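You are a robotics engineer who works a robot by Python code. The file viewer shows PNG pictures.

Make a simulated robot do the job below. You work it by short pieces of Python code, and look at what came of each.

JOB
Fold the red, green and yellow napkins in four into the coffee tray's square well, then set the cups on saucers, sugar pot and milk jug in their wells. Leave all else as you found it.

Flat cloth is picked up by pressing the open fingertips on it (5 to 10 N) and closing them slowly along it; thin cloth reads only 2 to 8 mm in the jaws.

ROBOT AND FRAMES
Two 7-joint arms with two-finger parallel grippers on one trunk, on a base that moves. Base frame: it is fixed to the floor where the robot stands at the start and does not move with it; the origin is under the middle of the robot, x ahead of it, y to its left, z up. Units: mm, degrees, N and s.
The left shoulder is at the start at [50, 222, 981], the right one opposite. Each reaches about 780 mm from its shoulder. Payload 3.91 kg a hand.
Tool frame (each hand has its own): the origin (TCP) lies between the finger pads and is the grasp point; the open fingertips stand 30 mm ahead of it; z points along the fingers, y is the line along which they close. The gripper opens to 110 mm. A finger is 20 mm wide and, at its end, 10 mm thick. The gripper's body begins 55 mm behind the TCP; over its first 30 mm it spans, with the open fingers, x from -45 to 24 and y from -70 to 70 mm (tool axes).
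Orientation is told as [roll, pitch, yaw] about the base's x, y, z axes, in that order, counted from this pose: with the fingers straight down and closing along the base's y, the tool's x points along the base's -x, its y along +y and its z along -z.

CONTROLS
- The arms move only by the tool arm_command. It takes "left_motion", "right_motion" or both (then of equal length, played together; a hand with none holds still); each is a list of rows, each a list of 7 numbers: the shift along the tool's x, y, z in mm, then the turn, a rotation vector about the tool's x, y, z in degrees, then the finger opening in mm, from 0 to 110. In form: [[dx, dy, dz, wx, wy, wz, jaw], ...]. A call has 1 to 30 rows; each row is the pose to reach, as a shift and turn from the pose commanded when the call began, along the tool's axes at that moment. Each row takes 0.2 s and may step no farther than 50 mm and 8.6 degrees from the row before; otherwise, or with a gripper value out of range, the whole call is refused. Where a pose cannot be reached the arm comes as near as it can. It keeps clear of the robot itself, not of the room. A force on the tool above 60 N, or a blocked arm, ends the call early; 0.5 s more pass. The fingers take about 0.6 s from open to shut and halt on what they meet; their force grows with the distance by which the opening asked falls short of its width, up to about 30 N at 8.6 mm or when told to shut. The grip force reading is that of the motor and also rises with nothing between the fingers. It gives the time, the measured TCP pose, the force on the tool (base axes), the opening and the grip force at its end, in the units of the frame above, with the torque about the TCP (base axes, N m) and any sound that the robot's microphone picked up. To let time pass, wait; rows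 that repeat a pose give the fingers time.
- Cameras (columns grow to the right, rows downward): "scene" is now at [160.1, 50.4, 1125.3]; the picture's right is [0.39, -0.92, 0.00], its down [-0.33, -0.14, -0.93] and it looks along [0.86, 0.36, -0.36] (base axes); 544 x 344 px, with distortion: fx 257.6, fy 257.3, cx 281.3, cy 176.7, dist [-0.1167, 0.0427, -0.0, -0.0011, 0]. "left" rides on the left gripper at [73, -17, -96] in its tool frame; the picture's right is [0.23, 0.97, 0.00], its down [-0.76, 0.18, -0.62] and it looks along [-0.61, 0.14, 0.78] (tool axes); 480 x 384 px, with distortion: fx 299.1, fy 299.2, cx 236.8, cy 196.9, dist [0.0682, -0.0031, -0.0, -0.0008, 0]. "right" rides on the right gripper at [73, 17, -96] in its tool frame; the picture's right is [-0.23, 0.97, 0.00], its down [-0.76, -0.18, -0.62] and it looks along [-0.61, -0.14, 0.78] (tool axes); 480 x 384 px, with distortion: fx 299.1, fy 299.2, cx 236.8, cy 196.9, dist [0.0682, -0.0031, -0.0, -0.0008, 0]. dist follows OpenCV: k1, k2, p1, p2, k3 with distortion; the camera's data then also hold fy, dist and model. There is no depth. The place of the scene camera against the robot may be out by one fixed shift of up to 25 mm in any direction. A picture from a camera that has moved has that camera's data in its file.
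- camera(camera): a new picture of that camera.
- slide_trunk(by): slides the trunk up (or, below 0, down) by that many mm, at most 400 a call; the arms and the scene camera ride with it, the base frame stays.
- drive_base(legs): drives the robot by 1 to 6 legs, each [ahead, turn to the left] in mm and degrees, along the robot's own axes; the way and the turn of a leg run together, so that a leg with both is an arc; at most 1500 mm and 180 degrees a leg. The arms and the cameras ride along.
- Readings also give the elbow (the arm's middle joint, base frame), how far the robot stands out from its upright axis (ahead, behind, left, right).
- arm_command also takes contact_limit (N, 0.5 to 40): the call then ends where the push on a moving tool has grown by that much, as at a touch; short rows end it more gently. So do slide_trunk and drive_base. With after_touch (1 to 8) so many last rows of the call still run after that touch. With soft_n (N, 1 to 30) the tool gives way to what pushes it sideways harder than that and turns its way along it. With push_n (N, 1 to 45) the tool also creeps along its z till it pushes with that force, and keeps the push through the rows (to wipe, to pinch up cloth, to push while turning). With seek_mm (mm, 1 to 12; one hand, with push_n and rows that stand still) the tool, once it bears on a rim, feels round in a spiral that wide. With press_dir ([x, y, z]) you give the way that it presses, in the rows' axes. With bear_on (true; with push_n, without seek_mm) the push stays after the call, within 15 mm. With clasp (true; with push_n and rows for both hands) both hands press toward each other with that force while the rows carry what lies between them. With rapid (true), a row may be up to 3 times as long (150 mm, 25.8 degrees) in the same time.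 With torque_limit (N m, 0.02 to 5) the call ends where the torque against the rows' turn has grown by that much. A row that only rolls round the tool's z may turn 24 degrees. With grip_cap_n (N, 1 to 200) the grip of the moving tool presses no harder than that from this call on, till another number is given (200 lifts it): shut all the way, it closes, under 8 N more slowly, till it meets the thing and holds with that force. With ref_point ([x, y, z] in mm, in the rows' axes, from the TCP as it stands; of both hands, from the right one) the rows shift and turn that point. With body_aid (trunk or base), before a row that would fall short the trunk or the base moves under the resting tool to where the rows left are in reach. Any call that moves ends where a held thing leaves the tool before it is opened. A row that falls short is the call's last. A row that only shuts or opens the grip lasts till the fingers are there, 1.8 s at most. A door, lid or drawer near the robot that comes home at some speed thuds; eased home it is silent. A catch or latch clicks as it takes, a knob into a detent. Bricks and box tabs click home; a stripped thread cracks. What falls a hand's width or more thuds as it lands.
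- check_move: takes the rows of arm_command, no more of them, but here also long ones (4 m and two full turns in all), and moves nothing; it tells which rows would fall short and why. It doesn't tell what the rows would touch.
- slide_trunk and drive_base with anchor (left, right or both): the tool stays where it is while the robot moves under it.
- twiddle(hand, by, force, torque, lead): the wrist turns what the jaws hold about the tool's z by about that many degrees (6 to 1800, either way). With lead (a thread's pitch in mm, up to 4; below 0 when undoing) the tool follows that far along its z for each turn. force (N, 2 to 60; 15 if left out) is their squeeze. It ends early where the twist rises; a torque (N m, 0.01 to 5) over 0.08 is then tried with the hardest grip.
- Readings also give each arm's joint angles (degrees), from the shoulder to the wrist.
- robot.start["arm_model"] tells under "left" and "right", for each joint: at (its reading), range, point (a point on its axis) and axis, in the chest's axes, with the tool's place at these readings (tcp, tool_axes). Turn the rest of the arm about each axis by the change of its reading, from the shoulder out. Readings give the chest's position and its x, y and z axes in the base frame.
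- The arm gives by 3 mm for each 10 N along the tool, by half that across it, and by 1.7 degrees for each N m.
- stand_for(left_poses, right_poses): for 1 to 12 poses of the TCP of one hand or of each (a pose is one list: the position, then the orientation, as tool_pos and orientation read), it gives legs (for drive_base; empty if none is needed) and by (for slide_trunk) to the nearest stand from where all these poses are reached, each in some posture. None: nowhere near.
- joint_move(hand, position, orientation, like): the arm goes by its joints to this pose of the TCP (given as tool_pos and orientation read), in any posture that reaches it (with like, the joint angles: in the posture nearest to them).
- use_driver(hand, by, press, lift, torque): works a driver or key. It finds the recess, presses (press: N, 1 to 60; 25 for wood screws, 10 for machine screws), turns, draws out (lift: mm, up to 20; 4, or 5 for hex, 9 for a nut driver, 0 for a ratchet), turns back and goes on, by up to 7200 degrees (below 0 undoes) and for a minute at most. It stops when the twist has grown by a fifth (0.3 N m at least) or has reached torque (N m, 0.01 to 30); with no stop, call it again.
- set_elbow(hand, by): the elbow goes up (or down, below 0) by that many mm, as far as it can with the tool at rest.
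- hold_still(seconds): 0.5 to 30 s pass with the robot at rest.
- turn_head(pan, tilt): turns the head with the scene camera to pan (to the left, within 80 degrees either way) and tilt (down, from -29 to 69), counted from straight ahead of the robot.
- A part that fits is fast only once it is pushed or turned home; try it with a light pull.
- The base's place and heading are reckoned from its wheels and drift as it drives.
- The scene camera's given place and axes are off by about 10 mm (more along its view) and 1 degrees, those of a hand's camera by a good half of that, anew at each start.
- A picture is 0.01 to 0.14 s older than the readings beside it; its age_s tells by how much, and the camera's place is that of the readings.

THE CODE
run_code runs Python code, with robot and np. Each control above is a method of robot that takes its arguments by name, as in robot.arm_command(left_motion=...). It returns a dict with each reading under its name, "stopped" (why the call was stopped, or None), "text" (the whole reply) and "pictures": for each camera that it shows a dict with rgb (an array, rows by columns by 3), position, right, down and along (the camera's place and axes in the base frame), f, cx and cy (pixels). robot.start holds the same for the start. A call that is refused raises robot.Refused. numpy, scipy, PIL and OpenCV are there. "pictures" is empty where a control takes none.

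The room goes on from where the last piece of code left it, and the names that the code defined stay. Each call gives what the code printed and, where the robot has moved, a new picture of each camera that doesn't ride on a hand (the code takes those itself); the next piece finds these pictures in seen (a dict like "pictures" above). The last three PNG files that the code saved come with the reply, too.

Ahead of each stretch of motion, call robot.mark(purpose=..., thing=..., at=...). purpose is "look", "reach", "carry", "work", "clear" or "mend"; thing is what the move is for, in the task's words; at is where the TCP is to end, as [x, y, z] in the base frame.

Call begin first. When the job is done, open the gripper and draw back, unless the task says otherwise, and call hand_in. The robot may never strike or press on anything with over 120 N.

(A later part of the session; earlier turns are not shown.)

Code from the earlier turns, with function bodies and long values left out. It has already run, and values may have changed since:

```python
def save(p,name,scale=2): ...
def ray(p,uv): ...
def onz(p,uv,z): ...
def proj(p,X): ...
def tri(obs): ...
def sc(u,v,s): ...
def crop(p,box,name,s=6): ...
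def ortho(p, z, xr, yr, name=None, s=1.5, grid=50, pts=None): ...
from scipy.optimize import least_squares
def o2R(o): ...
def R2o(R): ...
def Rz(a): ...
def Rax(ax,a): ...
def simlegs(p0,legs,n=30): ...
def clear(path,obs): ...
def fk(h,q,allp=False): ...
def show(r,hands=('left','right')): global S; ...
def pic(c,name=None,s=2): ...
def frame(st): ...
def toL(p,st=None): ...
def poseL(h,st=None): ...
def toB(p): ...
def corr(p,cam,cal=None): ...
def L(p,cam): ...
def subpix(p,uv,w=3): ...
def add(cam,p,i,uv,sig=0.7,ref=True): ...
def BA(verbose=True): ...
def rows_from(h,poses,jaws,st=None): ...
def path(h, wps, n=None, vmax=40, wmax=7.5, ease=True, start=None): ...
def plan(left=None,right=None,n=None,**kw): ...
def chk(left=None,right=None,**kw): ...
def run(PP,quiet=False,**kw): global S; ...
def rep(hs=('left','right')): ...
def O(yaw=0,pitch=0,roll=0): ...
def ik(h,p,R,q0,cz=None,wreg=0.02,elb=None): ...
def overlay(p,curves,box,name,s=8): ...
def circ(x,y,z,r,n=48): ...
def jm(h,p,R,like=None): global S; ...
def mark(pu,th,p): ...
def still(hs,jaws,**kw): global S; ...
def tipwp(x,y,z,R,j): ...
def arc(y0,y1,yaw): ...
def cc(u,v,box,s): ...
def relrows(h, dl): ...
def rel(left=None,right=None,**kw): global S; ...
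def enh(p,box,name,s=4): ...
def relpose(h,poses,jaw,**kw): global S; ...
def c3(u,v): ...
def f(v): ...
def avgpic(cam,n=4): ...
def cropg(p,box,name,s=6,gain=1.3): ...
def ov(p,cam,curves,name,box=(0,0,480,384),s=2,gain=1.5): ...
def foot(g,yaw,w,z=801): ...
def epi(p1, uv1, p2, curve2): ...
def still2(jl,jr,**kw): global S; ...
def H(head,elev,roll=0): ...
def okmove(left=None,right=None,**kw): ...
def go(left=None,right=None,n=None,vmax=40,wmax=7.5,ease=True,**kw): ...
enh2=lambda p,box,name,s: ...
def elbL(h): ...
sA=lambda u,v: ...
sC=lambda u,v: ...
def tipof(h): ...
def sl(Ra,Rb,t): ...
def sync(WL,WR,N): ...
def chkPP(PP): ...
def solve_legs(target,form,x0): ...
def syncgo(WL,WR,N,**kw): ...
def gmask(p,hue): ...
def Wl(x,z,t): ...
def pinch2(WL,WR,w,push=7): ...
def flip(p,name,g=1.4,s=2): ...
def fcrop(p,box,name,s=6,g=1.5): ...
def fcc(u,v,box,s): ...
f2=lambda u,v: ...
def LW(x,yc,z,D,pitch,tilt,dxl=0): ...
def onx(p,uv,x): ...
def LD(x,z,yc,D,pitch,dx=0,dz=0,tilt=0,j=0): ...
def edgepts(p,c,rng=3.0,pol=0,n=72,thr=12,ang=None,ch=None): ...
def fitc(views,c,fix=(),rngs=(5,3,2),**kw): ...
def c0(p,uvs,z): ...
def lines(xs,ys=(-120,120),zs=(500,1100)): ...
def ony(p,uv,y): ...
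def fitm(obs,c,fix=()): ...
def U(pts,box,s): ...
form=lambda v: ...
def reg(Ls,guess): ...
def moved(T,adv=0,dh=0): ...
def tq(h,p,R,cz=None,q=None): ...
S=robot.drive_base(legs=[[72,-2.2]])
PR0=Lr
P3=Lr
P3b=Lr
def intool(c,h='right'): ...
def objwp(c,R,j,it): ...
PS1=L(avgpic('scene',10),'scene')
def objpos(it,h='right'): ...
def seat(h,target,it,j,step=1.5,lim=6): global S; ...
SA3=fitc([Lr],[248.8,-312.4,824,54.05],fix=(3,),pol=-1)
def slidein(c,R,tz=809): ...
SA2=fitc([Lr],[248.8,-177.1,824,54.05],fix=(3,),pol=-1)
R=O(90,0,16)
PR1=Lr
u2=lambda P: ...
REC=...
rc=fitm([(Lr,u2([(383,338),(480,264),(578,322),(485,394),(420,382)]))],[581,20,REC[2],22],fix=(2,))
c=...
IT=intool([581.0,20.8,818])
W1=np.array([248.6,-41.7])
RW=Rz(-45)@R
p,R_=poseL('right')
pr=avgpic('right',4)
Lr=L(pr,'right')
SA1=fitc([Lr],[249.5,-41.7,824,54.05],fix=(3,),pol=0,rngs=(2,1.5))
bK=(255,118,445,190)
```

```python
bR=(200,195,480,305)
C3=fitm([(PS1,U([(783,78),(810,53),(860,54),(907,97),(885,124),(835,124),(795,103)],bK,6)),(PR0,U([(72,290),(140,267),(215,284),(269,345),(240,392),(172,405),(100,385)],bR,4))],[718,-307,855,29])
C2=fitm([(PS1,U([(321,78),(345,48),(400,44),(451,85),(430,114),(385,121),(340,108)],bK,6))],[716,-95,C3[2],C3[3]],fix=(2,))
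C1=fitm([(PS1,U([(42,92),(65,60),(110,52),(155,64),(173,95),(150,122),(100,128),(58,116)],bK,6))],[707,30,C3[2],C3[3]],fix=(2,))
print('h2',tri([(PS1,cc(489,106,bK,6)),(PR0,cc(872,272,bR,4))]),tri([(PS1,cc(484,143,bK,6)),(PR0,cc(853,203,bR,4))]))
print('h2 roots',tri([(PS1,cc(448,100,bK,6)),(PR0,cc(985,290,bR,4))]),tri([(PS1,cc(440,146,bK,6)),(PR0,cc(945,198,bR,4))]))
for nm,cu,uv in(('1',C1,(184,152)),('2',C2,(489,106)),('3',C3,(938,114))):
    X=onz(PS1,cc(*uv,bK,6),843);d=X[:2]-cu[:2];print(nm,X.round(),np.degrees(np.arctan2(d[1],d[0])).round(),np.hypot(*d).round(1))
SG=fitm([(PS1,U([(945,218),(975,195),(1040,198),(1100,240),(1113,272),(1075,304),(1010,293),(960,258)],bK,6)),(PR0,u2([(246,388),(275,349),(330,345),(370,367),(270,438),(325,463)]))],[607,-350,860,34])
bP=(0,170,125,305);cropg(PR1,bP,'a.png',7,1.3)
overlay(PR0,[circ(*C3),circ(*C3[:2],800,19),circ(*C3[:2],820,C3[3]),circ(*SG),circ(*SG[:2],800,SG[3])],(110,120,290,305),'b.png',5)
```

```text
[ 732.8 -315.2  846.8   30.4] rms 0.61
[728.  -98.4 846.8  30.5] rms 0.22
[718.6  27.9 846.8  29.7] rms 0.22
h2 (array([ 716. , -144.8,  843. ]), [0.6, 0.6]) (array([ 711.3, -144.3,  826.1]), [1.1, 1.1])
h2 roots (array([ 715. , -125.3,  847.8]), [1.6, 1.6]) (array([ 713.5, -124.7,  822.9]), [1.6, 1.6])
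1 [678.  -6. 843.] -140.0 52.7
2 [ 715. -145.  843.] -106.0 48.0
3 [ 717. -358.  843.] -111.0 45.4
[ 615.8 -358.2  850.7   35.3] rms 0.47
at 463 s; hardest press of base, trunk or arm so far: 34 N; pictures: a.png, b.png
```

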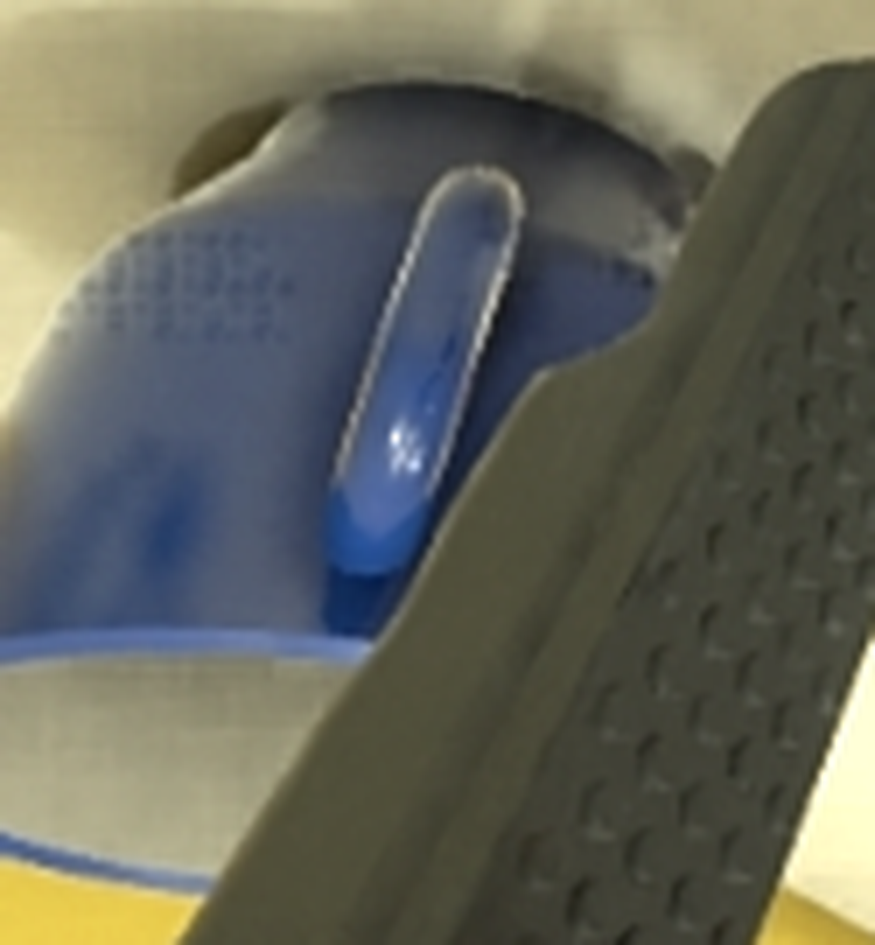

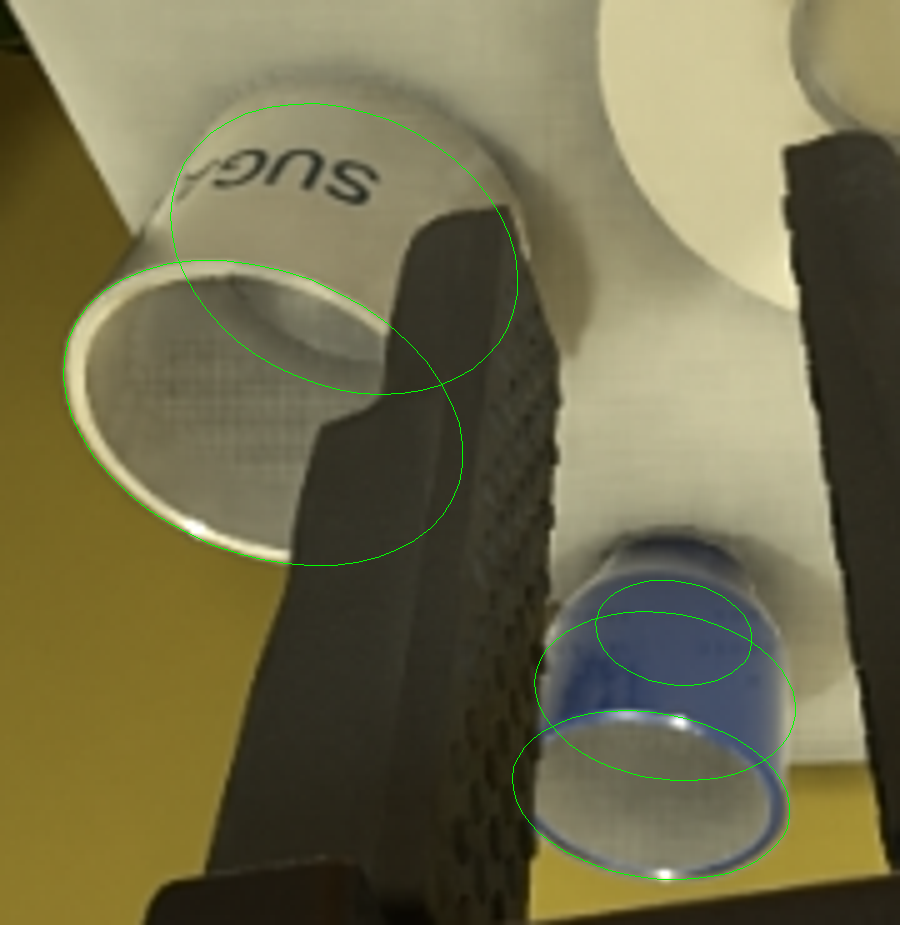

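```python
def fitcyl(rim,foot,c,rf):
    R_=[(p['position'],ray(p,uv)) for p,uv in rim];F_=[(p['position'],ray(p,uv)) for p,uv in foot]
    def f(v):
        r=[]
        for D,z,rr in((R_,v[2],v[3]),(F_,800,v[4])):
            for o,d in D:
                X=o+d*((z-o[2])/d[:,2])[:,None];r+=list((np.hypot(X[:,0]-v[0],X[:,1]-v[1])-rr)*250/np.linalg.norm(o-[v[0],v[1],z]))
        r.append((v[4]-rf[0])*rf[1]);return np.array(r)
    s=least_squares(f,[*c,rf[0]]);print(s.x.round(1),'rms',np.sqrt((s.fun**2).mean()).round(2));return s.x
bO=(110,120,290,305)
k3=fitcyl([(PR0,U([(72,290),(140,267),(215,284),(269,345),(240,392),(172,405),(100,385)],bR,4))],[(PR0,U([(125,150),(150,132),(185,127),(220,137),(238,160)],bR,4))],[718,-307,855,29],(20,.3))
k1=fitcyl([(PR1,U([(0,636),(150,627),(300,634),(370,642),(0,843),(100,872),(200,892)],bP,7)),(PS1,U([(42,92),(65,60),(110,52),(155,64),(173,95),(150,122),(100,128),(58,116)],bK,6))],[(PR1,U([(330,95),(430,80),(530,93),(620,130),(670,165)],bP,7))],[707,30,855,29],(20,.3))
ks=fitcyl([(PR0,u2([(246,388),(275,349),(330,345),(370,367),(270,438),(325,463)]))],[(PR0,U([(215,120),(270,88),(330,78),(410,95),(480,150),(520,215)],bO,5))],[607,-350,860,34],(34,.3))
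zc=(k1[2]+k3[2])/2
C1=k1[:4];C3=k3[:4];SG=ks[:4]
C2=fitm([(PS1,U([(321,78),(345,48),(400,44),(451,85),(430,114),(385,121),(340,108)],bK,6))],[716,-95,zc,29],fix=(2,))
fitm([(PS1,U([(783,78),(810,53),(860,54),(907,97),(885,124),(835,124),(795,103)],bK,6))],[716,-305,zc,29],fix=(2,))
for nm,cu,uv in(('1',C1,(184,152)),('2',C2,(489,106)),('3',C3,(938,114))):
    X=onz(PS1,cc(*uv,bK,6),843);d=X[:2]-cu[:2];print(nm,X.round(),np.degrees(np.arctan2(d[1],d[0])).round(),np.hypot(*d).round(1))
```

```text
[ 717.1 -310.3  858.2   28.6   18.2] rms 0.41
[705.7  27.  856.9  28.7  18.7] rms 0.52
[ 609.5 -353.   858.4   33.9   33.5] rms 0.47
[712.8 -95.7 857.6  29.7] rms 0.22
[ 715.1 -307.   857.6   29.5] rms 0.47
1 [678.  -6. 843.] -129.0 43.0
2 [ 715. -145.  843.] -87.0 49.0
3 [ 717. -358.  843.] -90.0 47.4
at 463 s; hardest press of base, trunk or arm so far: 34 N; pictures: none, as the robot has not moved
```

```python
C1=np.array([706,27.5,857.5,28.7]);C2=np.array([713.5,-96.5,857.5,28.7]);C3=np.array([716.5,-309,857.5,28.7]);SG=np.array([609,-353,858.5,33.8])
HA={'C1':-130,'C2':-88,'C3':-90}
def boxp(x,y,z,st=4):
    g=[np.linspace(a,b,max(2,int(np.ceil((b-a)/st))+1)) for a,b in(x,y,z)];return np.stack(np.meshgrid(*g,indexing='ij'),-1).reshape(-1,3)
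def handpts(w,h='right'):
    F=[];
    for s_ in(1,-1):
        for (xx,t,zz) in(((-10,10),10,(8,30)),((-12,12),15,(-55,8))):
            b=boxp(xx,(w/2,w/2+t),zz,3);b[:,1]*=s_;F.append(b)
    cy=17 if h=='right' else -17
    B=[boxp((-45,24),(-70,70),(-85,-55),7),boxp((-48,35),(-70,70),(-135,-85),10),boxp((-40,40),(-40,40),(-230,-135),12),boxp((53,93),(cy-20,cy+20),(-118,-80),8)]
    return np.vstack(F),np.vstack(B)
def dcyl(X,c,z0=800):
    dr=np.hypot(X[:,0]-c[0],X[:,1]-c[1])-c[3];dz=X[:,2]-c[2]
    return np.where(dz>0,np.hypot(np.maximum(dr,0),dz),dr).min()
def dhandle(X,c,az,r1=51,zl=-37,zh=-7,t=3.3):
    u=np.array([np.cos(np.radians(az)),np.sin(np.radians(az))]);d=X[:,:2]-c[:2];a=d@u;b=d@[-u[1],u[0]];z=X[:,2]-c[2]
    return np.sqrt(np.maximum(np.maximum(a-r1,c[3]-a),0)**2+np.maximum(abs(b)-t,0)**2+np.maximum(np.maximum(z-zh,zl-z),0)**2).min()
def dbox(X,lo,hi): return np.linalg.norm(np.maximum(np.maximum(np.array(lo)-X,X-np.array(hi)),0),axis=1).min()
def gpose(c,hd,el,rl,s,zc=841):
    R=H(hd,el,rl);return np.array([c[0],c[1],zc])-s*R[:,2],R    # s: contact this far ahead of the TCP
SH={'right':np.array([50,-222.]),'left':np.array([50,222.])}
def search(k,c,cz,h='right',others=(),s=15):
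    F,B=handpts(70,h);F2,_=handpts(57,h);out=[]
    for hd in range(-80,81,5):
        for el in range(25,76,5):
            p,R=gpose(c,hd,el,0,s);wr=p-190*R[:,2];D=np.linalg.norm(wr-np.r_[SH[h],cz])
            if D>576: continue
            XF=np.vstack([F,F2])@R.T+p;dh=dhandle(XF,c,HA[k]);res=[]
            for rl in(0,180):
                p,R=gpose(c,hd,el,rl,s);XB=B@R.T+p;A=np.vstack([XF,XB])
                res.append(round(min([A[:,2].min()-800,dbox(A,(310,-175,800),(510,27,836)),dcyl(XB,c)]+[dcyl(A,o) for o in others])))
            out.append((hd,el,round(D),round(dh,1),res));break
    return out
for cz in(1158,1070):
    for k,c,oth in(('C1',C1,[C2,SG]),('C2',C2,[C3,SG]),('C3',C3,[SG])):
        print(cz,k,[o for o in search(k,c,cz,others=oth) if o[3]>3])
```

```text
1158 C1 [(20, 50, 575, np.float64(5.5), [24, 24]), (25, 50, 576, np.float64(8.8), [24, 24]), (30, 55, 573, np.float64(10.5), [16, 16]), (35, 60, 573, np.float64(12.8), [8, 8])]
1158 C2 []
1158 C3 []
1070 C1 [(15, 40, 575, np.float64(5.9), [23, 23]), (20, 40, 575, np.float64(8.9), [23, 23]), (25, 40, 575, np.float64(11.8), [23, 23]), (30, 45, 566, np.float64(13.7), [21, 18]), (35, 45, 569, np.float64(16.8), [18, 11]), (40, 45, 573, np.float64(19.9), [16, 2]), (45, 50, 571, np.float64(22.4), [10, -6]), (50, 55, 572, np.float64(25.2), [4, -13]), (55, 65, 576, np.float64(20.8), [-18, -21])]
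1070 C2 []
1070 C3 [(-50, 50, 575, np.float64(7.0), [21, 21]), (-45, 45, 570, np.float64(4.4), [18, 16])]
at 463 s; hardest press of base, trunk or arm so far: 34 N; pictures: none, as the robot has not moved
```

```python
def search2(k,c,cz,h='right',others=(),ss=(12,20),zc=843,wo=68):
    F,B=handpts(wo,h);F2,_=handpts(57,h);out=[]
    for hd in range(-80,81,5):
      for s in ss:
        for el in range(25,76,3):
            p,R=gpose(c,hd,el,0,s,zc);wr=p-190*R[:,2];D=np.linalg.norm(wr-np.r_[SH[h],cz])
            if D>578: continue
            XF=np.vstack([F,F2])@R.T+p;dh=dhandle(XF,c,HA[k]);XB=B@R.T+p;A=np.vstack([XF,XB])
            cl=min([A[:,2].min()-800,dbox(A,(310,-175,800),(510,27,836)),dcyl(XB,c)]+[dcyl(A,o) for o in others])
            out.append((hd,el,s,round(D),round(float(dh),1),round(cl)));break
    return out
for cz in(1070,1020):
    for k,c,oth in(('C2',C2,[C3,SG]),('C3',C3,[SG])):
        print(cz,k,[o for o in search2(k,c,cz,others=oth) if o[4]>1.5 and o[5]>3])
    print(cz,'C2 left',[o for o in search2('C2',C2,cz,'left',others=[C3,SG]) if o[4]>1.5 and o[5]>3])
```

```text
1070 C2 [(-35, 58, 20, 577, 2.8, 17), (50, 43, 20, 576, 2.1, 29), (55, 52, 20, 577, 1.7, 29)]
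1070 C3 [(-50, 49, 12, 577, 5.6, 20), (-50, 46, 20, 576, 9.4, 28), (-45, 43, 12, 575, 3.0, 19), (-45, 40, 20, 575, 6.9, 26), (-40, 37, 20, 573, 4.3, 25), (-35, 34, 20, 573, 1.7, 26)]
1070 C2 left [(-40, 58, 20, 577, 5.5, 17), (-35, 55, 20, 577, 2.7, 24)]
1020 C2 [(-35, 49, 20, 577, 2.6, 29), (50, 43, 12, 576, 2.0, 23), (50, 40, 20, 577, 2.8, 29), (55, 49, 12, 578, 2.7, 24), (55, 46, 20, 578, 3.8, 29)]
1020 C3 [(-55, 55, 12, 577, 8.3, 20), (-55, 52, 20, 576, 12.0, 29), (-50, 46, 12, 575, 5.7, 21), (-50, 43, 20, 575, 9.4, 28), (-45, 40, 12, 575, 3.3, 22), (-45, 37, 20, 577, 6.9, 27), (-40, 34, 20, 577, 4.4, 26), (-35, 34, 20, 571, 1.7, 26)]
1020 C2 left [(-45, 61, 12, 578, 3.5, 6), (-45, 58, 20, 575, 8.1, 17), (-40, 55, 20, 574, 5.4, 24), (-35, 52, 20, 575, 2.6, 29)]
at 463 s; hardest press of base, trunk or arm so far: 34 N; pictures: none, as the robot has not moved
```

```python
G={'C1':(25,42,18,842),'C2':(52,46,20,845),'C3':(-46,42,20,843)}
cz=1065
for k,c,sa in(('C1',C1,SA1),('C2',C2,SA2),('C3',C3,SA3)):
    hd,el,s,zc=G[k];p,R=gpose(c,hd,el,0,s,zc);F,B=handpts(68);F2,_=handpts(57)
    print(k,'handle',dhandle(np.vstack([F,F2])@R.T+p,c,HA[k]).round(1),'D',np.linalg.norm(p-190*R[:,2]-[50,-222,cz]).round(),tq('right',p,R,cz,[70,10,-80,30,80,-50,0]))
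    for h2 in(90,105,120):
        p2,R2=gpose(sa,h2,el,0,s,zc+10);print('   ',h2,tq('right',p2,R2,cz,[60,60,-70,135,110,-60,-40]),tq('right',p2+[0,0,35],R2,cz,[60,60,-70,135,110,-60,-40]))
```

```text
C1 handle 11.7 D 567.0 [81, -1, -84, 38, 66, -46, 19] e=0.0 elb=[343, -195, -47]
    90 [54, 57, -69, 144, 78, -58, -10] e=5.2 elb=[199, -461, -100] [60, 56, -65, 144, 87, -61, -8] e=9.8 elb=[213, -457, -84]
    105 [61, 55, -73, 138, 93, -59, -30] e=0.0 elb=[215, -455, -86] [66, 55, -70, 139, 98, -62, -27] e=0.1 elb=[223, -455, -70]
    120 [63, 50, -74, 131, 103, -67, -47] e=0.0 elb=[236, -438, -89] [67, 50, -71, 132, 108, -69, -44] e=0.0 elb=[244, -437, -74]
C2 handle 3.3 D 575.0 [76, 13, -63, 31, 95, -55, -48] e=0.0 elb=[337, -271, -63]
    90 [58, 95, -77, 141, 119, -47, -63] e=0.1 elb=[46, -520, 8] [64, 97, -73, 142, 124, -52, -60] e=0.1 elb=[37, -520, 13]
    105 [56, 87, -71, 134, 123, -60, -73] e=0.0 elb=[81, -518, -13] [61, 88, -68, 135, 127, -65, -70] e=0.0 elb=[77, -519, -6]
    120 [56, 78, -67, 128, 123, -74, -80] e=0.0 elb=[119, -510, -38] [59, 79, -63, 129, 128, -77, -76] e=0.0 elb=[119, -511, -30]
C3 handle 7.4 D 573.0 [84, 15, -91, 33, 48, -68, 75] e=0.0 elb=[341, -279, -33]
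    90 [70, 109, -87, 124, 131, -67, -90] e=0.0 elb=[-22, -510, 28] [74, 110, -83, 125, 133, -73, -85] e=0.0 elb=[-31, -508, 26]
    105 [65, 101, -80, 119, 130, -76, -98] e=0.0 elb=[15, -518, 20] [69, 103, -76, 120, 133, -82, -94] e=0.0 elb=[8, -517, 22]
    120 [60, 94, -73, 115, 128, -86, -104] e=0.0 elb=[51, -520, 6] [63, 95, -69, 116, 131, -91, -100] e=0.0 elb=[45, -520, 10]
at 463 s; hardest press of base, trunk or arm so far: 34 N; pictures: none, as the robot has not moved
```

```python
hd,el,s,zc=G['C1'];pg,Rg=gpose(C1,hd,el,0,s,zc);pre=pg-62*Rg[:,2];dzT=S['chest position'][2]-1065
mark('reach','cup',pg)
go(right=[(np.array([330,-45,925.]),H(40,24),95),(pre+[0,0,dzT],Rg,74)],vmax=45)
S=robot.slide_trunk(by=-dzT);rep()
pr=avgpic('right',5);Lr=L(pr,'right');save(pr,'r.png',2)
overlay(Lr,[circ(*C1),circ(*C1[:2],800,18.7),circ(*C1[:2],819,28.7)],(150,80,350,280),'a.png',4)
```

```text
t 466.0 stopped: None chestz 1158.0 ["right joints allow a turn about the tool's z of: [180.0, -210.0]", 'hardest press of base, trunk or arm so far: 34 N', 'stops so far: 1']
  right [658.7   4.8 992.9] [ -0.5 -41.6  25.4] F [-0.1 -0.1 -1.4] w 75.3 g 0.1 q [ 74   8 -64  61  48 -64  24]
t 467.7 stopped: None chestz 1065.8 ['hardest press of base, trunk or arm so far: 34 N', 'stops so far: 1']
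  left [500.  300.1 891.2] [  0.    0.  -64.9] F [-0.6 -1.2  1.1] w 51.0 g 0.1 q [ 96  52 -96  86  94 -89 -31]
  right [658.4   4.9 900. ] [ -0.5 -41.6  25.4] F [-0.4 -0.1 -1.6] w 75.3 g 0.0 q [ 74   8 -65  61  48 -63  25]
at 468 s; hardest press of base, trunk or arm so far: 34 N; pictures: scene, r.png, a.png
```

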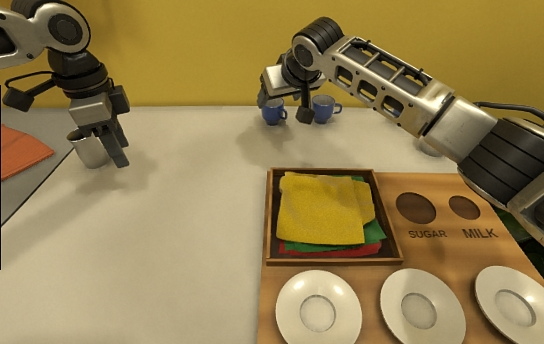

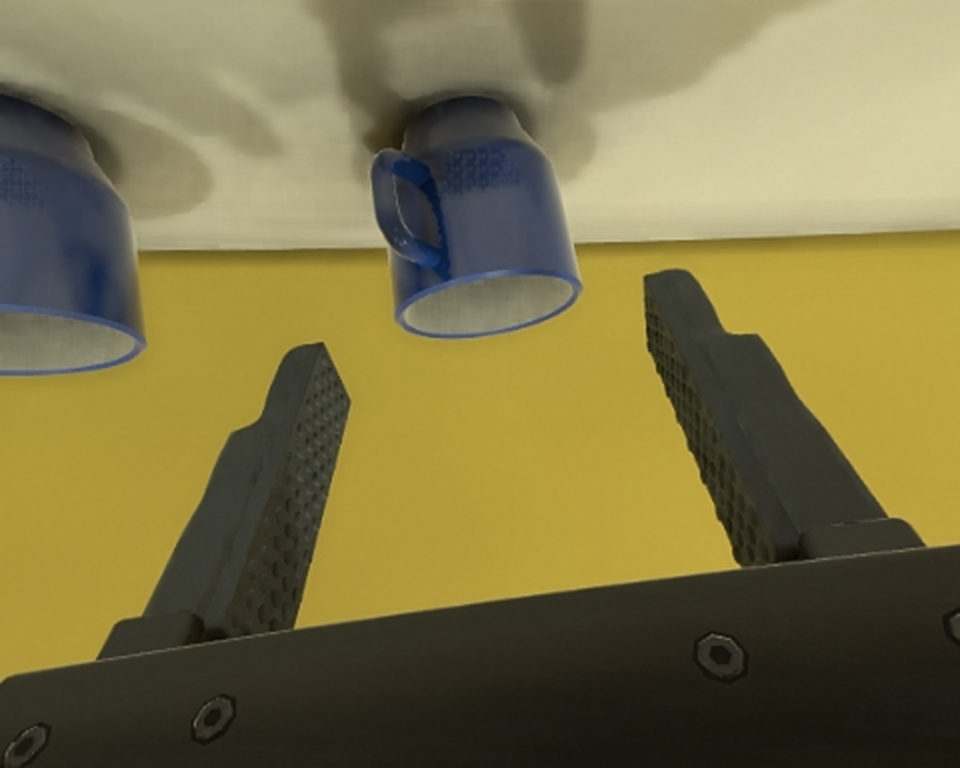

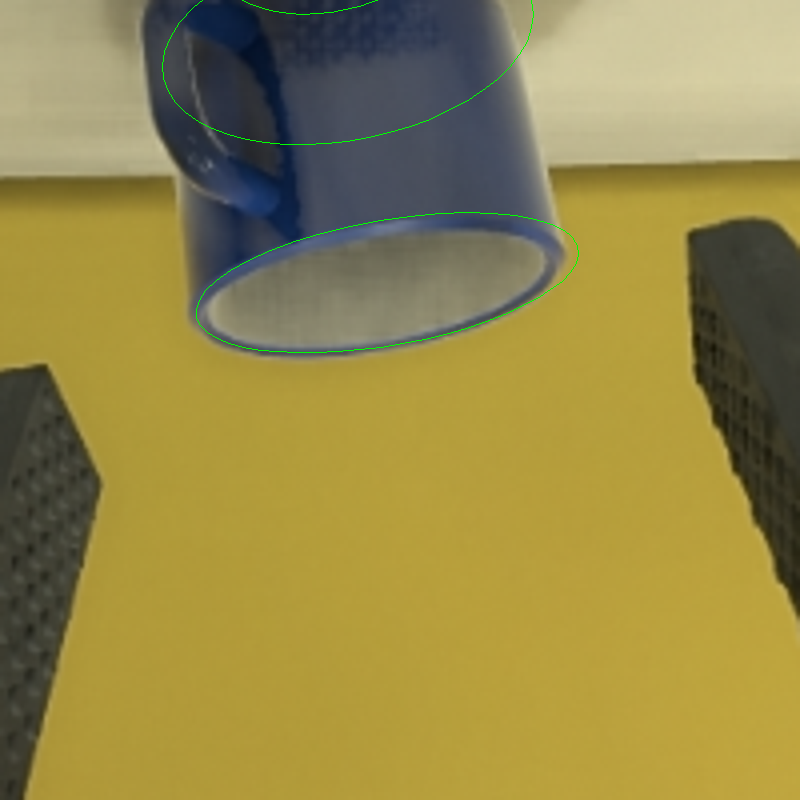

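```python
bQ=(150,80,350,280);PC1=Lr
k1=fitcyl([(PC1,U([(189,310),(230,352),(310,360),(430,342),(520,303),(566,258),(520,222),(430,218),(320,234),(235,266)],bQ,4)),(PR1,U([(0,636),(150,627),(300,634),(370,642),(0,843),(100,872),(200,892)],bP,7))],[(PC1,u2([(412,118),(435,102),(470,95),(500,101),(515,115)])),(PR1,U([(330,95),(430,80),(530,93),(620,130),(670,165)],bP,7))],C1,(19,.3))
print(fitm([(PC1,u2([(0,308),(60,309),(120,322),(146,343),(120,363),(60,374),(5,377)]))],[713,-96,k1[2],k1[3]],fix=(2,3)))
```

```text
[705.3  25.1 858.2  28.6  16.8] rms 1.66
[716.8 -96.2 858.2  28.6] rms 1.56
[716.8 -96.2 858.2  28.6]
at 468 s; hardest press of base, trunk or arm so far: 34 N; pictures: none, as the robot has not moved
```

```python
print(S['chest position'],PR1['state']['chest position'],S['chest axes'],PR1['state']['chest axes'],S['robot x, y, heading'])
PS2=L(avgpic('scene',6),'scene')
for g in([423.2,-237,810,36.1],[423,-331.9,810,28.2]): fitc([PS2],g,fix=(2,),pol=1)
for g in(SA1,SA2,SA3): print(g.round(1));fitc([PS2],g,fix=(2,3),pol=-1,ch=(0,0,1))
k1=fitcyl([(PC1,U([(189,310),(230,352),(310,360),(430,342),(520,303),(566,258),(520,222),(430,218),(320,234),(235,266)],bQ,4))],[(PC1,u2([(412,118),(435,102),(470,95),(500,101),(515,115)]))],C1,(18,.3))
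overlay(PC1,[circ(*k1[:4]),circ(*k1[:2],800,k1[4]),circ(*k1[:2],819,k1[3])],(170,35,310,180),'a.png',6)
```

```text
[177.7, 286.3, 1065.8] [177.9, 286.4, 1158.7] [[0.9837, 0.1796, 0.0001], [-0.1796, 0.9837, 0.0], [-0.0001, 0.0, 1.0]] [[0.9837, 0.1796, -0.0001], [-0.1796, 0.9837, 0.0], [0.0, 0.0, 1.0]] [183.0, 283.0, 10.3]
[ 423.3 -237.1  810.    36.2] [72] med 0.07
[ 423.2 -332.   810.    28.2] [72] med 0.06
[249.5 -42.2 824.3  54. ]
[248.4 -43.5 824.3  54. ] [52] med 0.1
[ 248.5 -177.   824.    54. ]
[ 248.2 -178.4  824.    54. ] [54] med 0.14
[ 248.7 -312.3  824.1   54. ]
[ 248.9 -314.   824.1   54. ] [40] med 0.04
[708.2  26.2 857.6  29.3  18.6] rms 0.89
at 468 s; hardest press of base, trunk or arm so far: 34 N; pictures: a.png
```

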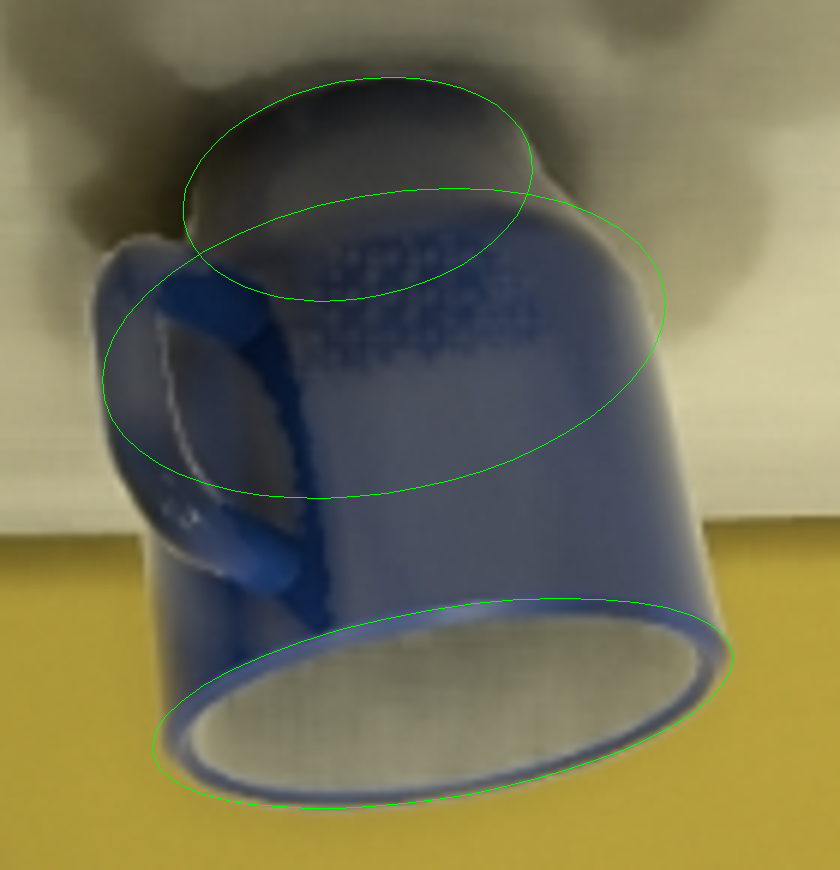

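```python
def dimg(p,uv,c):
    e=proj(p,circ(*c,n=361));uv=np.array(uv);out=[]
    for u in uv:
        i=np.linalg.norm(e[:-1]-u,axis=1).argmin();t=e[(i+1)%360]-e[i-1 if i else 359];t/=np.linalg.norm(t);out.append(t[0]*(u-e[i])[1]-t[1]*(u-e[i])[0])
    return out
def fitcyl(rim,foot,c,rf=(18.5,.3),prior={},z0=800):
    def f(v):
        r=[]
        for p,uv in rim: r+=dimg(p,uv,v[:4])
        for p,uv in foot: r+=dimg(p,uv,[v[0],v[1],z0,v[4]])
        r.append((v[4]-rf[0])*rf[1]);r+=[(v[i]-m)*w for i,(m,w) in prior.items()];return np.array(r)
    s=least_squares(f,[*c,rf[0]],diff_step=1e-5);print(s.x.round(1),'rms',np.sqrt((s.fun**2).mean()).round(2));return s.x
b6=(170,35,310,180)
rim1=(PC1,U([(163,745),(230,797),(340,807),(500,785),(650,728),(727,660),(670,610),(560,599),(400,615),(240,668)],b6,6))
rim2=(PR1,U([(0,636),(150,627),(300,634),(370,642),(0,843),(100,872),(200,892)],bP,7))
f1=(PC1,U([(240,128),(310,90),(390,77),(470,92),(520,130)],b6,6));f2_=(PR1,U([(330,95),(430,80),(530,93),(620,130),(670,165)],bP,7))
k=fitcyl([rim1],[f1],C1);fitcyl([rim2],[f2_],C1);k1=fitcyl([rim1,rim2],[f1,f2_],C1)
```

```text
[707.9  26.4 857.5  28.5  18.1] rms 0.29
[705.2  25.8 857.3  28.3  17.6] rms 0.34
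[706.5  25.8 857.4  28.2  17.6] rms 0.92
at 468 s; hardest press of base, trunk or arm so far: 34 N; pictures: none, as the robot has not moved
```

```python
C1=np.array([707.3,26.2,857.5,28.4]);pg,Rg=gpose(C1,hd,el,0,s,zc)
go(right=[(pg,Rg,72)],vmax=20,quiet=True)
still(['right'],[60,50,50])
pr=avgpic('right',4);Lr=L(pr,'right');save(pr,'r.png',2)
overlay(Lr,[circ(*C1),circ(*C1[:2],800,18),circ(*C1[:2],821,28.4)],(130,60,370,320),'a.png',3)
```

```text
t 470.2 stopped: None chestz 1065.7 ["right joints allow a turn about the tool's z of: [170.0, -190.0]", 'hardest press of base, trunk or arm so far: 34 N', 'stops so far: 1']
  right [695.9  21.  854.8] [  0.1 -41.9  24.5] F [-1.6 -0.3 -2.4] w 56.3 g 17.6 q [ 74  -3 -64  37  50 -52  15]
at 470 s; hardest press of base, trunk or arm so far: 34 N; pictures: scene, r.png, a.png
```

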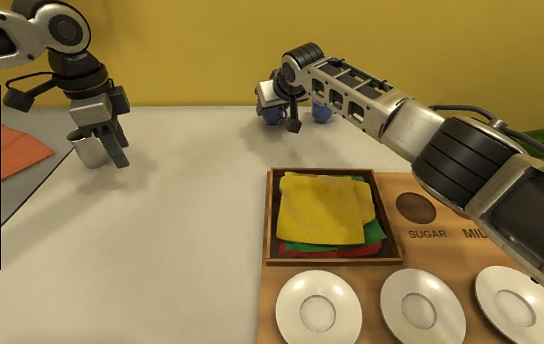

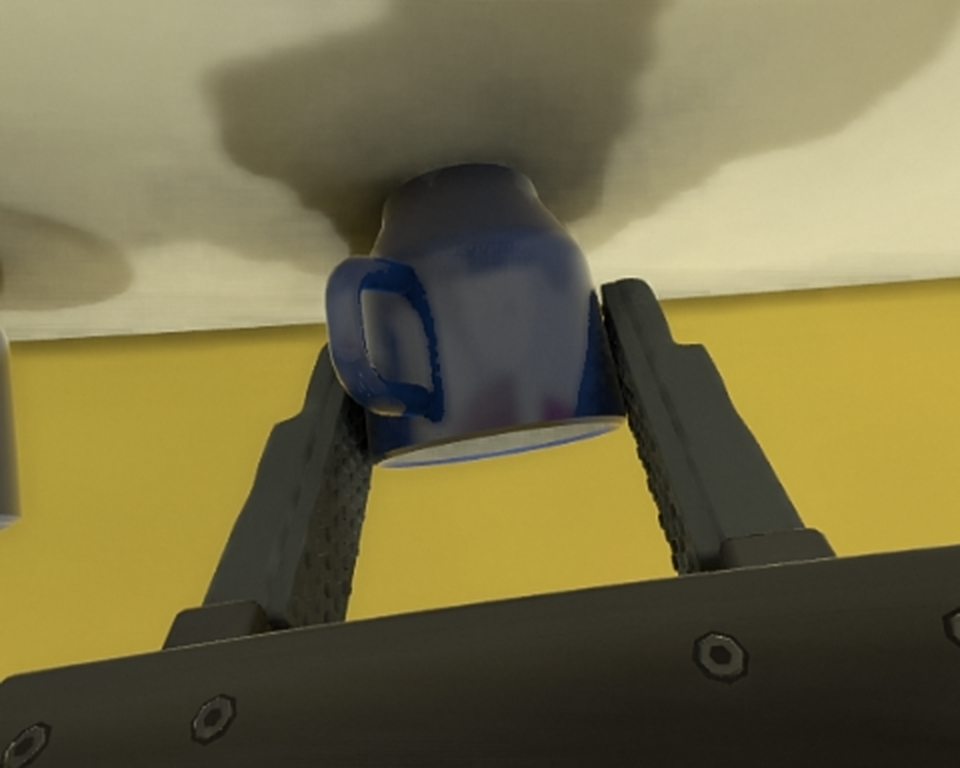

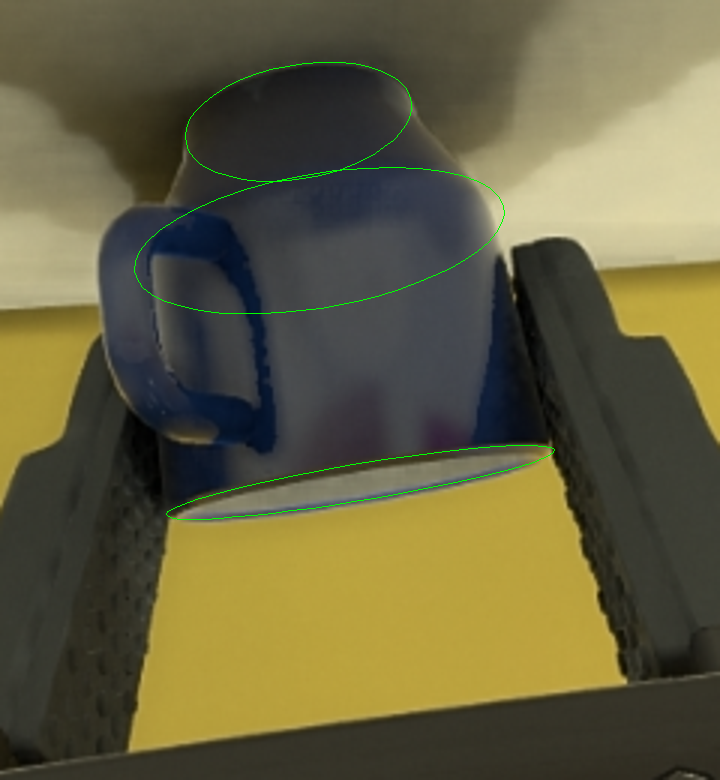

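```python
IT=intool([*C1[:2],800]);print(IT);_,Rh=poseL('right');hd0=25
T1=np.array([249.2,-42.5])
def Rt(h_): return Rz(h_-hd0)@Rh
mark('carry','cup',objwp([*T1,810],Rt(107),50,IT)[0])
go(right=[objwp([703,24,826],Rt(25),50,IT),objwp([655,10,858],Rt(32),50,IT),objwp([500,-20,863],Rt(64),50,IT),objwp([345,-42,858],Rt(97),50,IT),objwp([264,-42,840],Rt(106),50,IT),objwp([*T1,823],Rt(107),50,IT)],vmax=32)
pr=avgpic('right',4);Lr=L(pr,'right');save(pr,'r.png',2);f=objpos(IT);print(f)
overlay(Lr,[circ(*f,18),circ(*f[:2],f[2]+57.5,28.4),circ(*T1,814.4,23.2),circ(*T1,824.2,54)],(60,30,420,300),'a.png',3)
```

```text
[27.2 -0.  49.2]
t 471.8 stopped: stopped in row 6 (right hand): the held thing left the tool; the commanded pose is now the measured one chestz 1065.6 ["right joints allow a turn about the tool's z of: [200.0, -190.0]", 'hardest press of base, trunk or arm so far: 34 N', 'stops so far: 1', 'stopped in row 6 (right hand): the held thing left the tool; the commanded pose is now the measured one']
  right [598.   -9.5 915.4] [ -0.1 -42.4  42.2] F [-0.   1.5 -2.8] w 50.4 g 0.0 q [ 70  20 -62  81  59 -65  12]
[607.8  -0.8 860.7]
at 472 s; hardest press of base, trunk or arm so far: 34 N; pictures: scene, r.png, a.png
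```

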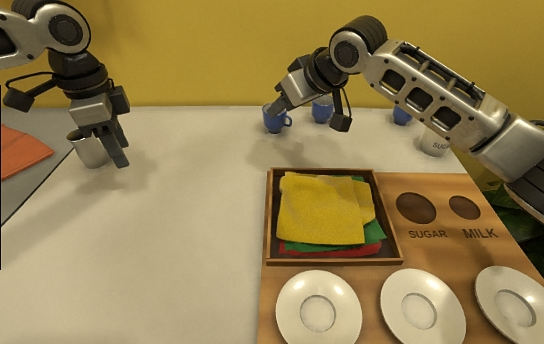

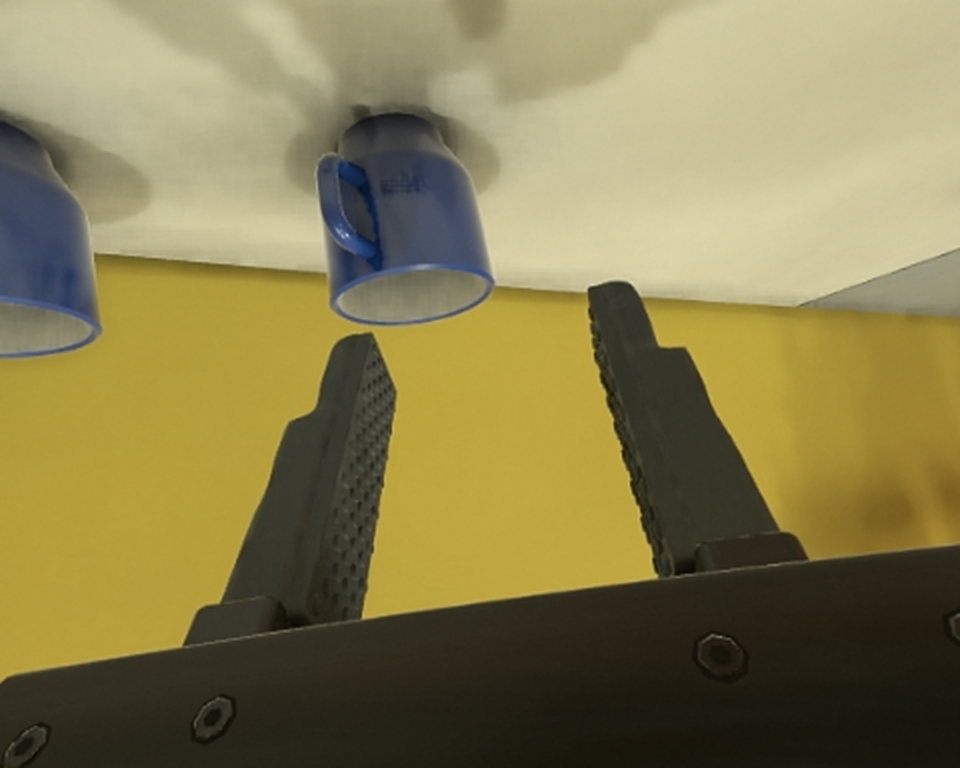

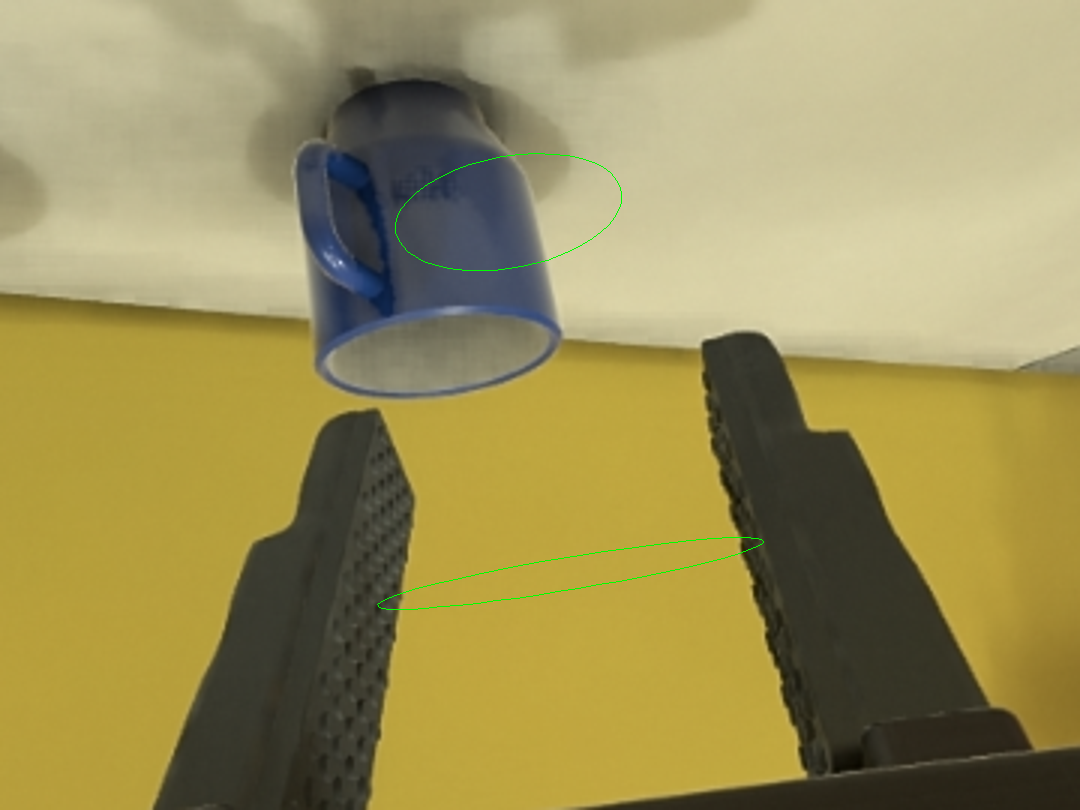

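```python
print(S['text'][-400:])
pr=avgpic('right',5);Lr=L(pr,'right');b6=(145,45,265,175);cropg(pr,b6,'a.png',7,1.3)
k1=fitcyl([(Lr,u2([(331,303),(350,319),(395,325),(450,316),(482,300),(494,283),(475,268),(430,264),(380,272),(345,288)]))],[(Lr,u2([(350,127),(370,116),(398,112),(420,115),(436,126)]))],[690,20,857.5,28.4],prior={2:(857.5,2),3:(28.4,3)})
overlay(Lr,[circ(*k1[:4]),circ(*k1[:2],800,k1[4]),circ(*k1[:2],825,k1[3])],b6,'b.png',7)
ps=avgpic('scene',5);Ls=L(ps,'scene');cropg(ps,(250,90,345,145),'c.png',9,1.2)
```

```text
, heading: [183.0, 283.1, 10.3]
stands out: [640.0, 290.0, 510.0, 380.0]
chest position: [177.9, 286.5, 1065.6]
chest axes: [[0.9837, 0.1797, -0.0001], [-0.1797, 0.9837, -0.0002], [0.0001, 0.0002, 1.0]]
head pan, tilt: [-0.1, 45.1]
hardest press of base, trunk or arm so far: 34 N
stops so far: 1
stopped in row 6 (right hand): the held thing left the tool; the commanded pose is now the measured one
[673.6  21.6 857.6  28.4  18.9] rms 0.32
at 472 s; hardest press of base, trunk or arm so far: 34 N; pictures: a.png, b.png, c.png
```

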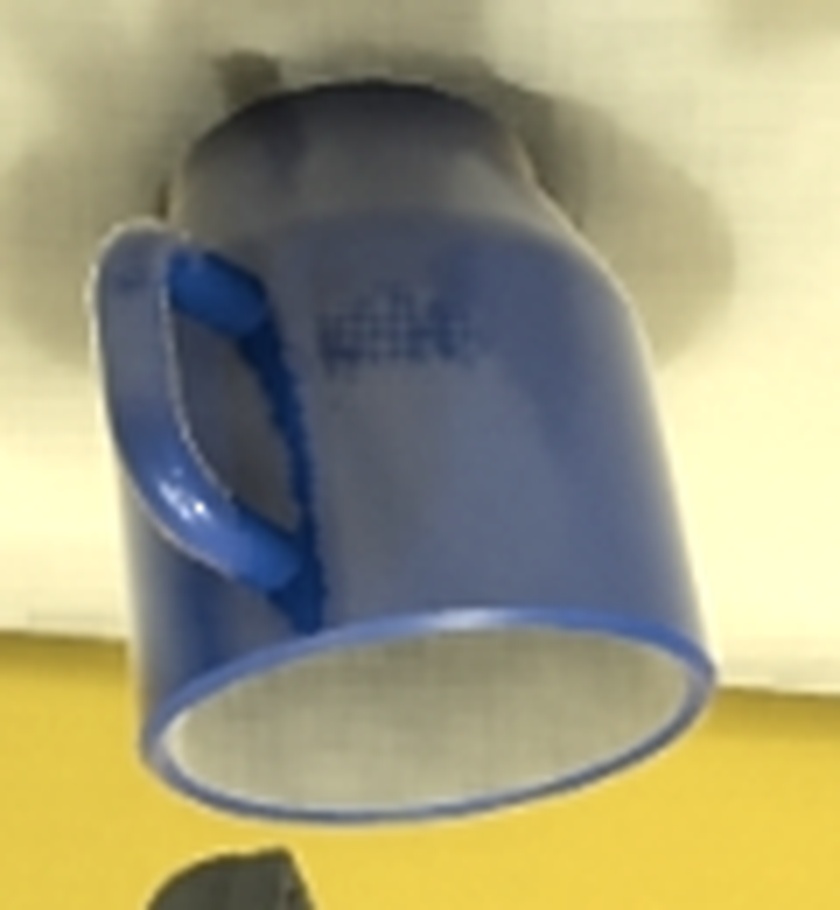

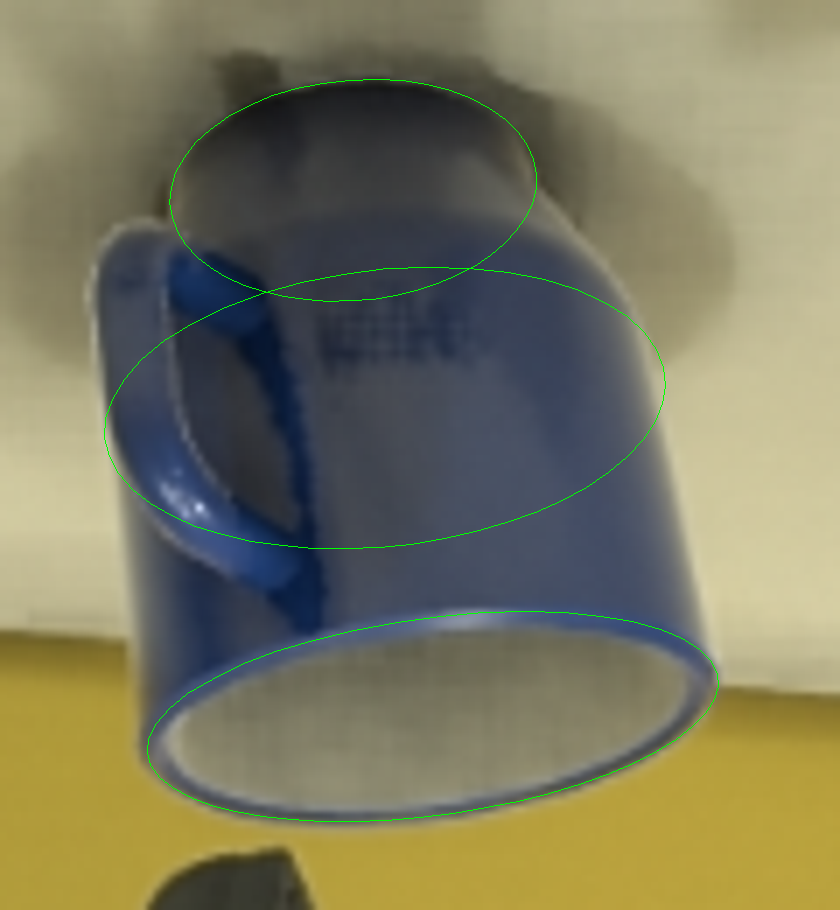

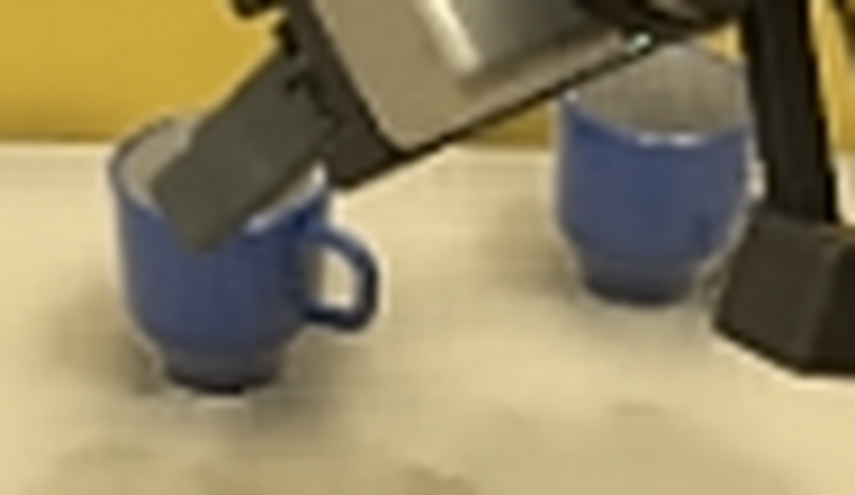

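```python
C1=np.array([673.6,21.6,857.5,28.4]);X=onz(Ls,cc(372,262,(250,90,345,145),9),843);HA['C1']=np.degrees(np.arctan2(*(X[:2]-C1[:2])[::-1]));print(HA)
hd0=36;pg,Rg=gpose(C1,hd0,33,0,8,845);F,B=handpts(74);print(dhandle(F@Rg.T+pg,C1,HA['C1']),dcyl(B@Rg.T+pg,C1),dcyl(B@Rg.T+pg,C2),np.linalg.norm(pg-190*Rg[:,2]-[50,-222,1065]))
mark('mend','cup',pg)
go(right=[(pg-58*Rg[:,2],Rg,76),(pg,Rg,74)],vmax=20,quiet=True)
still(['right'],[60,44,44])
pa=avgpic('right',4);La=L(pa,'right');IT=intool([*C1[:2],800]);print(IT);_,Rh=poseL('right')
go(right=[(poseL('right')[0]+[0,0,10],Rh,44)],n=3,hold=4)
pb=avgpic('right',4);Lb=L(pb,'right')
f=objpos(IT)
overlay(La,[circ(*C1),circ(*C1[:2],800,18.5)],(130,60,370,320),'a.png',3)
overlay(Lb,[circ(*f,18.5),circ(*f[:2],f[2]+57.5,28.4)],(130,60,370,320),'b.png',3)
```

```text
{'C1': np.float64(-122.98652727896842), 'C2': -88, 'C3': -90}
24.180977345526188 37.04897799971108 35.84044253742102 568.3886072984776
t 474.8 stopped: None chestz 1065.6 ["right joints allow a turn about the tool's z of: [180.0, -170.0]", 'hardest press of base, trunk or arm so far: 34 N', 'stops so far: 1']
  right [670.   18.6 852. ] [  0.2 -33.   35.9] F [ 0.   1.2 -1.9] w 56.6 g 30.1 q [ 76  -2 -63  37  60 -61  -1]
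[24.4  0.2 46.2]
t 476.3 stopped: None chestz 1065.6 ["right joints allow a turn about the tool's z of: [180.0, -170.0]", 'hardest press of base, trunk or arm so far: 34 N', 'stops so far: 1']
  right [669.8  19.5 861.9] [  0.1 -33.   35.9] F [ 0.2  0.5 -2.6] w 56.6 g 29.8 q [ 76  -2 -63  37  60 -62  -1]
at 476 s; hardest press of base, trunk or arm so far: 34 N; pictures: scene, a.png, b.png
```

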